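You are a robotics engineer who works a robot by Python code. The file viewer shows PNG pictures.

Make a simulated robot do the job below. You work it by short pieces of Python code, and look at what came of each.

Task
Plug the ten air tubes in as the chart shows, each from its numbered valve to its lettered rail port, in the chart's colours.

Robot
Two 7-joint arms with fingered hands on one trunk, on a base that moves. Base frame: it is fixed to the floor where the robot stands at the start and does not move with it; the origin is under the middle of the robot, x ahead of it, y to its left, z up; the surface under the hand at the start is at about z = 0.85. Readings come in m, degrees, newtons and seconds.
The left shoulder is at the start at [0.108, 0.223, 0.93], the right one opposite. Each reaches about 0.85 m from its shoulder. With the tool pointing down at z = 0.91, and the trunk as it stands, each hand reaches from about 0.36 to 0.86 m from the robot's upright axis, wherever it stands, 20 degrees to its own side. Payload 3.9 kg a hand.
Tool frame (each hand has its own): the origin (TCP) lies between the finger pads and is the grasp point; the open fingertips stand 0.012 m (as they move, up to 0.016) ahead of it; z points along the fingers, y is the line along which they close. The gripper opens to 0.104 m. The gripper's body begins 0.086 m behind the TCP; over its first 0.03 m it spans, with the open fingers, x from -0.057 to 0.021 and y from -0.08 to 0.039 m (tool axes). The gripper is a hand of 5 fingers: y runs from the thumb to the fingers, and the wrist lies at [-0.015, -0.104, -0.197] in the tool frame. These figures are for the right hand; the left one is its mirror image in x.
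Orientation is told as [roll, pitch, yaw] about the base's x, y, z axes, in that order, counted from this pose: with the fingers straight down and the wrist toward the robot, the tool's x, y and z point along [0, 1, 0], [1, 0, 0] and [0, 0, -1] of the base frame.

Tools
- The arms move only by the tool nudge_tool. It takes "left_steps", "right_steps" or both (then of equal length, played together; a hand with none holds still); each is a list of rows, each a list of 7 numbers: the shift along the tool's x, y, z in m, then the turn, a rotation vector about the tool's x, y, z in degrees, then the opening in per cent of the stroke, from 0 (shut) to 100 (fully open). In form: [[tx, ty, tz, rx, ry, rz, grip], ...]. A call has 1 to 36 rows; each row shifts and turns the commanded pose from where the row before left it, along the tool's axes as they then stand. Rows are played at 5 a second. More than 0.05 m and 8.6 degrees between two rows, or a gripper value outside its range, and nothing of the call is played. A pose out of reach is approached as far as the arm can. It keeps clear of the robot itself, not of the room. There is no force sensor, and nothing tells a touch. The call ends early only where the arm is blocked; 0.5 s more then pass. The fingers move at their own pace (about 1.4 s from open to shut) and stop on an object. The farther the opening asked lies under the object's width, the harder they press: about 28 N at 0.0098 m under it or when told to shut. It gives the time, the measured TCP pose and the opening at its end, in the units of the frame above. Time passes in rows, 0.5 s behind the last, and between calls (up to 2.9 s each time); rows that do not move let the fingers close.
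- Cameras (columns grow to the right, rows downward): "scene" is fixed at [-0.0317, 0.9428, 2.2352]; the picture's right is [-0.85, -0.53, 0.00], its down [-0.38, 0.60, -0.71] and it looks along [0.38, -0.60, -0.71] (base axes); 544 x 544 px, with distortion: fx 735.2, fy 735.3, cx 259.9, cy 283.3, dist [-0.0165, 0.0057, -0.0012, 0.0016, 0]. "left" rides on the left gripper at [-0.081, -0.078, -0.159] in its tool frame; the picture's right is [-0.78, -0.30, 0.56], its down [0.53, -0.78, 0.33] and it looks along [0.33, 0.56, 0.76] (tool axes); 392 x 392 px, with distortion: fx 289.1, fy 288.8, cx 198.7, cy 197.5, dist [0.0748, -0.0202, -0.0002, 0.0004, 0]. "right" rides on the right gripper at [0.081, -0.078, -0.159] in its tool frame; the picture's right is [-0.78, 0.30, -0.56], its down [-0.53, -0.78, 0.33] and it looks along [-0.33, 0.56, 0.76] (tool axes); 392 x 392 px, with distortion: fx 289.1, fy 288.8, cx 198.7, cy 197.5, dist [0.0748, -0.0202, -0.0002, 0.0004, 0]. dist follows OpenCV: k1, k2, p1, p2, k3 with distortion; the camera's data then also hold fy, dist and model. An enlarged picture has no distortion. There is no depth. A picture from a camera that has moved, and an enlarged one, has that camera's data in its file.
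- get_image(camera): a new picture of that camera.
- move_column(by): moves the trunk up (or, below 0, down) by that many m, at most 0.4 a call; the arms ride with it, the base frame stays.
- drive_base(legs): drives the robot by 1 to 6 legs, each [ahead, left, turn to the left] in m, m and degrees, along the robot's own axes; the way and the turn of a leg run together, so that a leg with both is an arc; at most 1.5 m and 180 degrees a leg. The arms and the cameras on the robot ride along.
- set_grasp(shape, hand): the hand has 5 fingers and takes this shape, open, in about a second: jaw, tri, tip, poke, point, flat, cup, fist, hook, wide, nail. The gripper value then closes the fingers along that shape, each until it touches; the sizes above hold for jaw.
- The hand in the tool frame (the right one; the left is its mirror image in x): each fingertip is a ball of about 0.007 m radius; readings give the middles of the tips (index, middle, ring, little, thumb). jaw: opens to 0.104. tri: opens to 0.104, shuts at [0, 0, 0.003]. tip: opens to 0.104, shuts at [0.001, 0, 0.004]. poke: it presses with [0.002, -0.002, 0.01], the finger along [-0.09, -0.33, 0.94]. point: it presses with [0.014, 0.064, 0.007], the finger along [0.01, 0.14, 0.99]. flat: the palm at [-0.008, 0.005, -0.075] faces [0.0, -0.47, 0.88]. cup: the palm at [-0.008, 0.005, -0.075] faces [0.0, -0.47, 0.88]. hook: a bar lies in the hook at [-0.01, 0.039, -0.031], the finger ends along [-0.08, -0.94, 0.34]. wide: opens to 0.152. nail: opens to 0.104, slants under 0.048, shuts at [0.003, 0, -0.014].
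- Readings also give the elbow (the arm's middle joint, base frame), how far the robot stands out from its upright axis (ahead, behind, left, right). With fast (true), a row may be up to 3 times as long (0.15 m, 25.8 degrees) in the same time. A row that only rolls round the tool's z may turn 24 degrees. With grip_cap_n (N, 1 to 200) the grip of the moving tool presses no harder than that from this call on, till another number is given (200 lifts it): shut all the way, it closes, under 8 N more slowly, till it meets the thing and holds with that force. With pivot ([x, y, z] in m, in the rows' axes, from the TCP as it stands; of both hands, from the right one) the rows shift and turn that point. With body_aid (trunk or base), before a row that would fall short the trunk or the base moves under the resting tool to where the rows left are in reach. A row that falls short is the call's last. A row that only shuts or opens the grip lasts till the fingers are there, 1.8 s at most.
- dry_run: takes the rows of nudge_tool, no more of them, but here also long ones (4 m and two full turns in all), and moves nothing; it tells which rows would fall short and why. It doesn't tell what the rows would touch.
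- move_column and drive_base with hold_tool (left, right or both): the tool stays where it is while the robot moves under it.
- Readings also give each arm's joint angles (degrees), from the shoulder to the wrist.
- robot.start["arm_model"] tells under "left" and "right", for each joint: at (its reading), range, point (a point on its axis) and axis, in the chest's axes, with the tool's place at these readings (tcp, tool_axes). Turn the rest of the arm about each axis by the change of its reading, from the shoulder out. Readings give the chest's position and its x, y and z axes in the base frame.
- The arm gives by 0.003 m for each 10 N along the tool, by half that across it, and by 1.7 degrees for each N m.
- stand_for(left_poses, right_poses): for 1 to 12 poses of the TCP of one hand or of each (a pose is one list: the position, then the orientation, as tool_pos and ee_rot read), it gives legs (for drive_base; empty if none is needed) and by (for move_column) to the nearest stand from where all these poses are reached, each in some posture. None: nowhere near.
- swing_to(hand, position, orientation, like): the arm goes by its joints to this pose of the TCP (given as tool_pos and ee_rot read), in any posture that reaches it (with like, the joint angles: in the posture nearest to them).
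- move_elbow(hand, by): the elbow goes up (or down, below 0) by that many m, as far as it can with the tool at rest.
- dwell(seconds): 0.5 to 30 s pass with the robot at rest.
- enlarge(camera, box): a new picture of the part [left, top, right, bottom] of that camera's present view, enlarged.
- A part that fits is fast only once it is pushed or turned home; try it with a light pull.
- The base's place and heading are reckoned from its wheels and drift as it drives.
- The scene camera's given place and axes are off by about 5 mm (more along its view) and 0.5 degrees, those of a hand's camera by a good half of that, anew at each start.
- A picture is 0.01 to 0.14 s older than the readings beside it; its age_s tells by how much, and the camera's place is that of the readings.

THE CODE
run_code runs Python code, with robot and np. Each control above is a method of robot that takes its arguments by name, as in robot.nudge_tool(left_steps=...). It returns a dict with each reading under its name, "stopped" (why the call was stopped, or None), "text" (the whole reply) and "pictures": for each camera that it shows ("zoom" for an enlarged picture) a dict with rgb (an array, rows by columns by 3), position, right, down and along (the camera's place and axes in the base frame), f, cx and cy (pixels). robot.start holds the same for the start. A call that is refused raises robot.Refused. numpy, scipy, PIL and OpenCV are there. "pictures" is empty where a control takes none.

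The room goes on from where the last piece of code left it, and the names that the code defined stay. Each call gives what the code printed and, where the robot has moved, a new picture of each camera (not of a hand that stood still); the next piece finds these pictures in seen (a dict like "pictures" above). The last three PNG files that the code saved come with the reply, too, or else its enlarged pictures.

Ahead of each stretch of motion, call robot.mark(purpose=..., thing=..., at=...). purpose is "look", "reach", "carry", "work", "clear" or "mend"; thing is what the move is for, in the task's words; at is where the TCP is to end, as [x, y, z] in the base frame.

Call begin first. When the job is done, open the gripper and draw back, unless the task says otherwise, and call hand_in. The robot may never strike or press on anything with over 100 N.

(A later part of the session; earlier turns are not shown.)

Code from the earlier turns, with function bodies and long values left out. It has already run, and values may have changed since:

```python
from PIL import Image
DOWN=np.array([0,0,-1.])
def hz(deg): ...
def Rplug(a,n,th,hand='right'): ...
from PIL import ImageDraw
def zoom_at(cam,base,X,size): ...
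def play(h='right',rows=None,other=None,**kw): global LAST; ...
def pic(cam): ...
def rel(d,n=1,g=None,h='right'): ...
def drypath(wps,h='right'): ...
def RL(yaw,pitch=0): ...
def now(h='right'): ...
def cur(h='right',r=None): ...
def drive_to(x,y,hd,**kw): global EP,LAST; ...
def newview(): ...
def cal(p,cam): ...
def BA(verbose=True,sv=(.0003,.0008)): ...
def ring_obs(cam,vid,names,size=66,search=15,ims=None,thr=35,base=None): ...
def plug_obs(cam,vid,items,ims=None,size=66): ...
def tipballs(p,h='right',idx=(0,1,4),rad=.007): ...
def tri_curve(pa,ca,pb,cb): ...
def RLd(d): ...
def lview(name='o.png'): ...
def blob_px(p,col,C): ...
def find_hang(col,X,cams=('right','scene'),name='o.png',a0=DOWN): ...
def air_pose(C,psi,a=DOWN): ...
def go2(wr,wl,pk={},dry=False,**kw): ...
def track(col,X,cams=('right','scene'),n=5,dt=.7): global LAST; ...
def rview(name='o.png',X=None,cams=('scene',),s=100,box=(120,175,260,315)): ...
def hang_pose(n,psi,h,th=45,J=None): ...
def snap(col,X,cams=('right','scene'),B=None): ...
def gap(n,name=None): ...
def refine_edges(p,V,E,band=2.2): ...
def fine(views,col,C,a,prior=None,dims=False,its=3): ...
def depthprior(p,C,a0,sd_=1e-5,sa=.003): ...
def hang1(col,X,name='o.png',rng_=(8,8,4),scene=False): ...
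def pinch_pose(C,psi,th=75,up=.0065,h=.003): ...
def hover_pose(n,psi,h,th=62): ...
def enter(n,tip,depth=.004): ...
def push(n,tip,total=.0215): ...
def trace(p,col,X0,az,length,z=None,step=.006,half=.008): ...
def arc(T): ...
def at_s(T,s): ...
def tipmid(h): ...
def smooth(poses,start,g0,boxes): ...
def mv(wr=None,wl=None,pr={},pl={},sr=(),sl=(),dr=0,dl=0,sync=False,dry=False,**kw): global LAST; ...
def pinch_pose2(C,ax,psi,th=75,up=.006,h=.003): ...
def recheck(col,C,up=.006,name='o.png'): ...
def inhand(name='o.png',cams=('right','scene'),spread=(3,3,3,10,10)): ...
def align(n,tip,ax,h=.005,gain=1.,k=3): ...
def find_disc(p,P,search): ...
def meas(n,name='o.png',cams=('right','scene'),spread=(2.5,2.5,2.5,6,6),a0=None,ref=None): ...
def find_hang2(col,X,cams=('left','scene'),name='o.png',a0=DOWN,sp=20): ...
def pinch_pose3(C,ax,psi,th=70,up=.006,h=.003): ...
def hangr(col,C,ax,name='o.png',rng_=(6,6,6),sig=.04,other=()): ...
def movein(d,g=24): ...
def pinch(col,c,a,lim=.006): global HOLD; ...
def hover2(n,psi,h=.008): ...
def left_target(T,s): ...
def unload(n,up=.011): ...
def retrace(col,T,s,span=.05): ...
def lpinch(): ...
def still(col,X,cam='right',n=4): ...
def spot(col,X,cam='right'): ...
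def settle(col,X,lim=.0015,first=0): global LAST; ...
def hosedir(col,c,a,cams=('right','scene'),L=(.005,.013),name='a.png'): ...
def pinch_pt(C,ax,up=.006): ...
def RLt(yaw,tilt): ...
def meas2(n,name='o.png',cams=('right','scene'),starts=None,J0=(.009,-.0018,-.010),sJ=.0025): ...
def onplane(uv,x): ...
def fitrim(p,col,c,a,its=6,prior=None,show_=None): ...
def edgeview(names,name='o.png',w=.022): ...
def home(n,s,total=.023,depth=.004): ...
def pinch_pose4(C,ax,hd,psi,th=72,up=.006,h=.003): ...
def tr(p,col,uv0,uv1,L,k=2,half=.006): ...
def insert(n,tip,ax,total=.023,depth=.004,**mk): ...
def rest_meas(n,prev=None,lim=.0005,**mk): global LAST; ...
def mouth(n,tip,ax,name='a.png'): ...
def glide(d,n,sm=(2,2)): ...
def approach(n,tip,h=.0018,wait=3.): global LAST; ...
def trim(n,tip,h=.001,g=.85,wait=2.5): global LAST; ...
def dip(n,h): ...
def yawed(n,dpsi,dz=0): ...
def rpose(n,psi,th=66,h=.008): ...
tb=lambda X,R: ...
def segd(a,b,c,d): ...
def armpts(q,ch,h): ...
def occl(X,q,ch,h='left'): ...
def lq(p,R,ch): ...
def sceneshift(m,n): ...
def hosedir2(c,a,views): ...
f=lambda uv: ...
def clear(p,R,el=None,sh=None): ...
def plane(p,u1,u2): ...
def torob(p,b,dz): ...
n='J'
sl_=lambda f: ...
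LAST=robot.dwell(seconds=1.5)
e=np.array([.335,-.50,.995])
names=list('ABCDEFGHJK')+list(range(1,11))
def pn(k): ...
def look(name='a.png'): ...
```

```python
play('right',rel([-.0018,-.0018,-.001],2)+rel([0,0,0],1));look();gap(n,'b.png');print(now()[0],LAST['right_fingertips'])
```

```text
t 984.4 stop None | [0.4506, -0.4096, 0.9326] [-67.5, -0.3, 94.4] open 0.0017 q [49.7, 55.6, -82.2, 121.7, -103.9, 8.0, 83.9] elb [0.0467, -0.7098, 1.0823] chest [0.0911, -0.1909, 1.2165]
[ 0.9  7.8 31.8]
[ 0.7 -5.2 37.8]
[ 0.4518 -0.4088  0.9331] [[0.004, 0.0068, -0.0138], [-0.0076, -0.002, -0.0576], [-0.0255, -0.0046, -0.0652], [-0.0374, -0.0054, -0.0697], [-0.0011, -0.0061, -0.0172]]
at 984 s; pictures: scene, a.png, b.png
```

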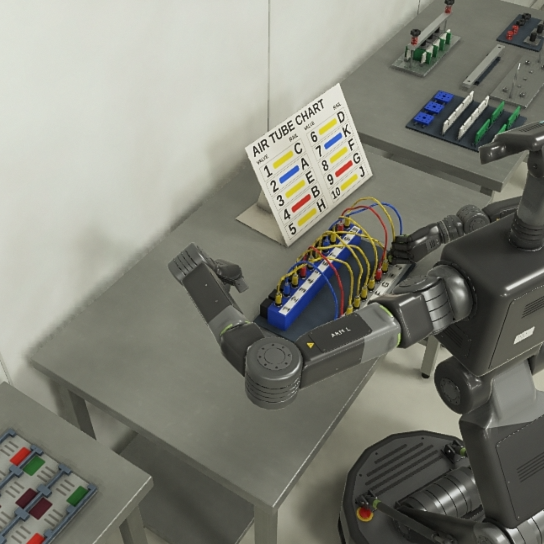

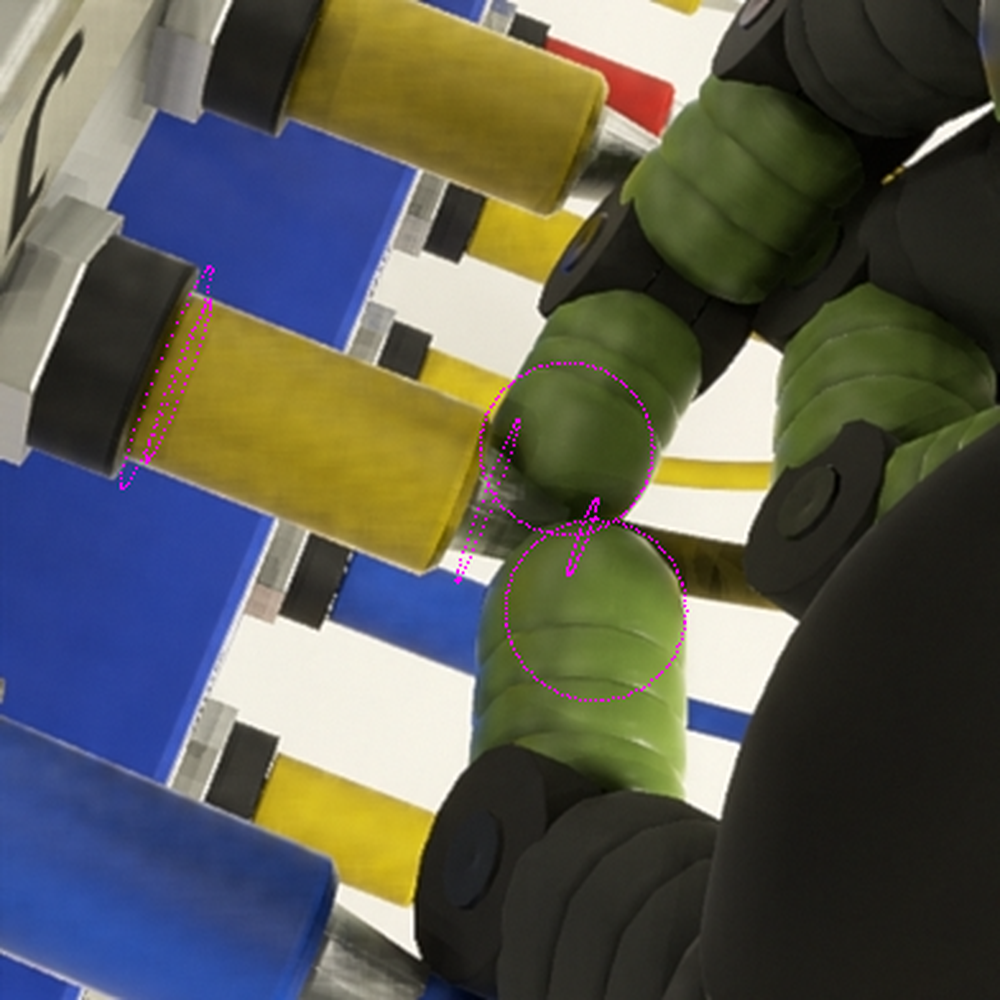

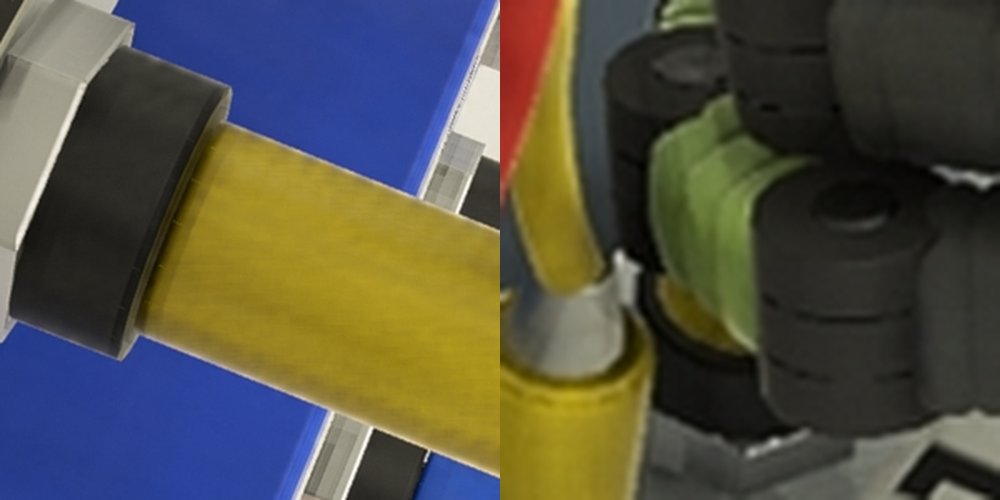

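```python
robot.mark(purpose='clear',thing='yellow tube 10 at rail port J',at=e.tolist())
play('right',rel([.0005,.0005,.0045],2,0)+rel([0,0,.001],1,8)+rel([0,0,.002],1,8))
gap(n,'b.png')
t,R=now()
mv([(t-R[:,2]*.02+[0,0,.002],R,10,.4),(t-R[:,2]*.052+[0,0,.008],Rplug(DOWN,hz(12),67),18,.7),(np.array([.372,-.44,.98]),Rplug(DOWN,hz(22),68),40),(e,Rplug(DOWN,hz(34),70),95)],pr=dict(vmax=.025))
B=cal(pic('right'),'right');ims=[]
for k in names:
    P_=pn(k);s=max(16,int(290*.026/((P_-B['position'])@B['along'])))
    im=Image.fromarray(zoom_at('right',B,P_+[0,0,.001],s)['rgb']).resize((360,360),Image.LANCZOS)
    im=Image.fromarray((255*(np.asarray(im)/255.)**.6).astype(np.uint8));ImageDraw.Draw(im).text((5,5),str(k),fill=(255,0,255));ims.append(np.asarray(im))
Image.fromarray(np.vstack([np.hstack(ims[i:i+5]) for i in range(0,20,5)])).save('a.png')
z=robot.enlarge(camera='scene',box=[255,180,425,350]);Image.fromarray(z['pictures']['zoom']['rgb']).resize((1200,1200),Image.LANCZOS).save('c.png')
```

```text
t 986.0 stop None | [0.4516, -0.4082, 0.9359] [-67.3, 0.0, 94.4] open 0.0092 q [48.8, 55.5, -80.4, 122.2, -105.8, 9.5, 85.9] elb [0.0494, -0.7079, 1.0854] chest [0.0917, -0.1894, 1.215]
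12 rows
t 988.9 stop None | [0.3356, -0.5031, 0.9933] [-69.9, -0.5, 124.3] open 0.0939 q [36.3, 74.5, -54.1, 112.7, -30.7, 62.4, 8.5] elb [-0.0475, -0.7196, 1.1391] chest [0.0926, -0.1916, 1.2147]
at 989 s; pictures: scene, right, b.png, a.png, c.png
```

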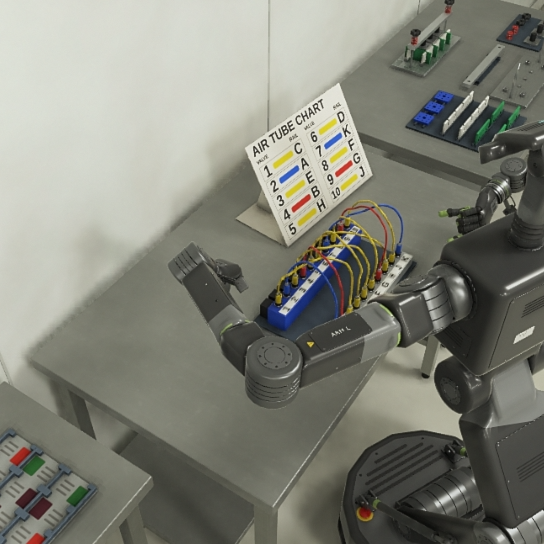

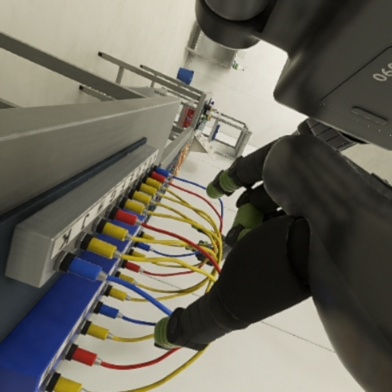

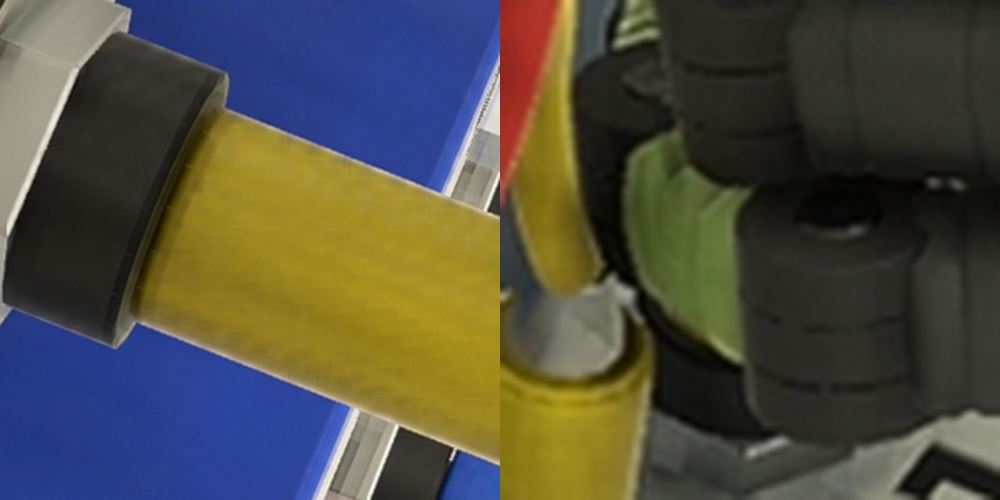

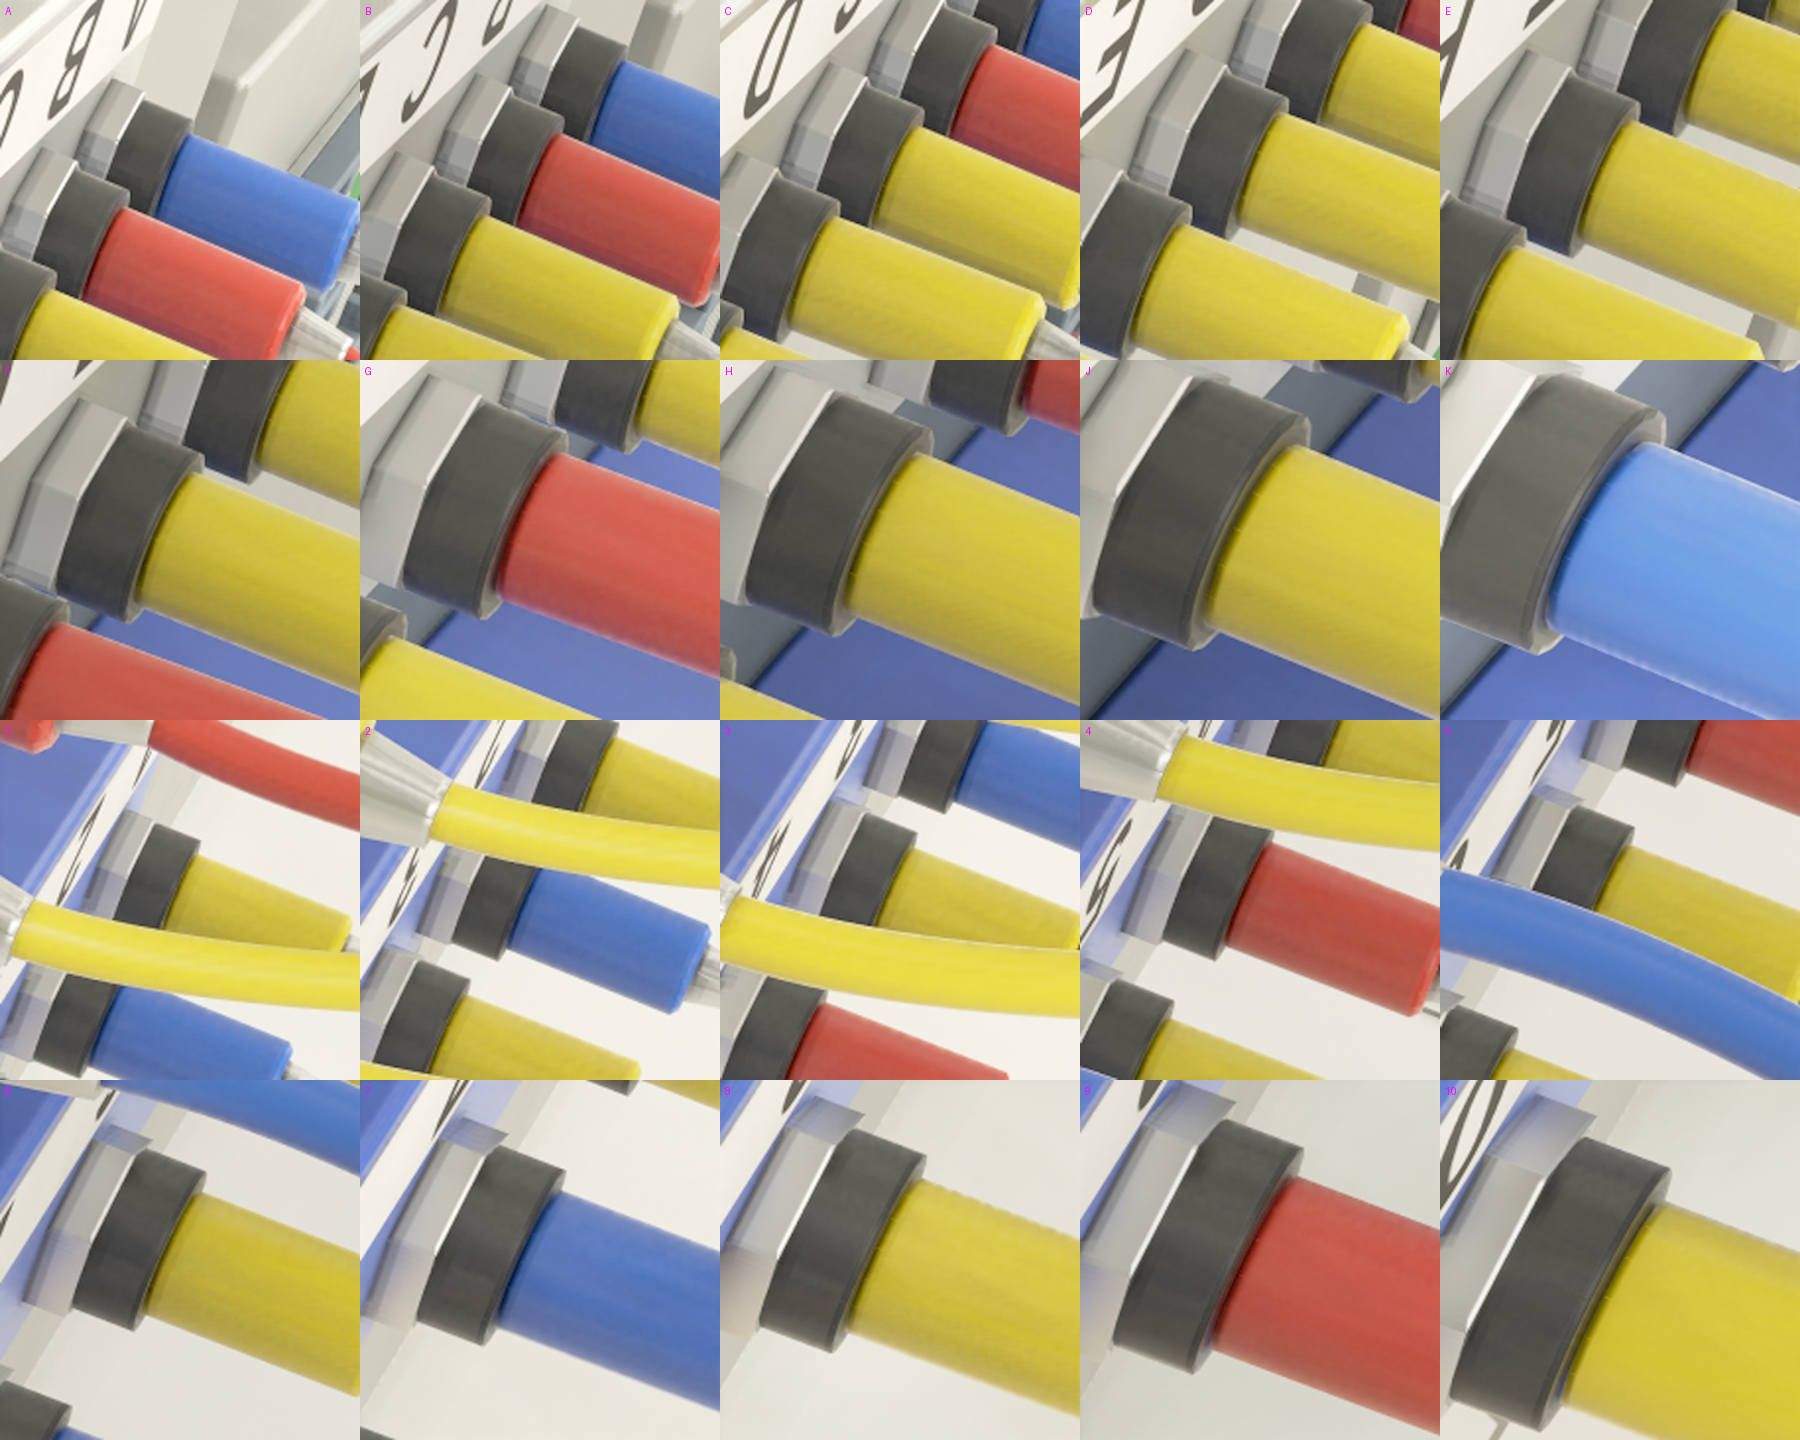

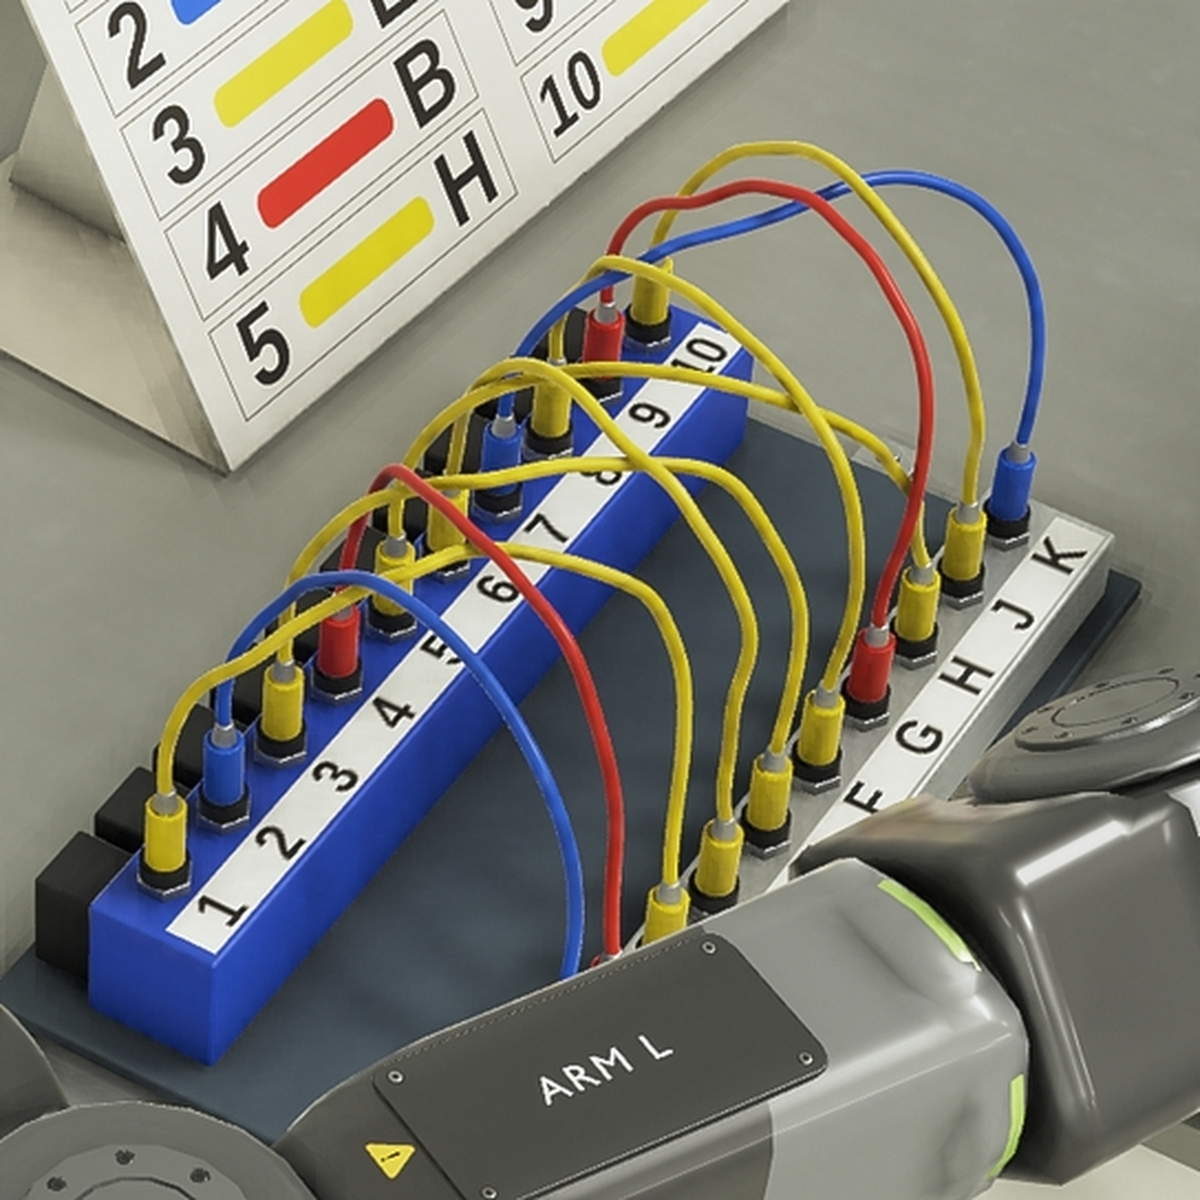

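Request:
hand_in()

```text
Handed in.
```

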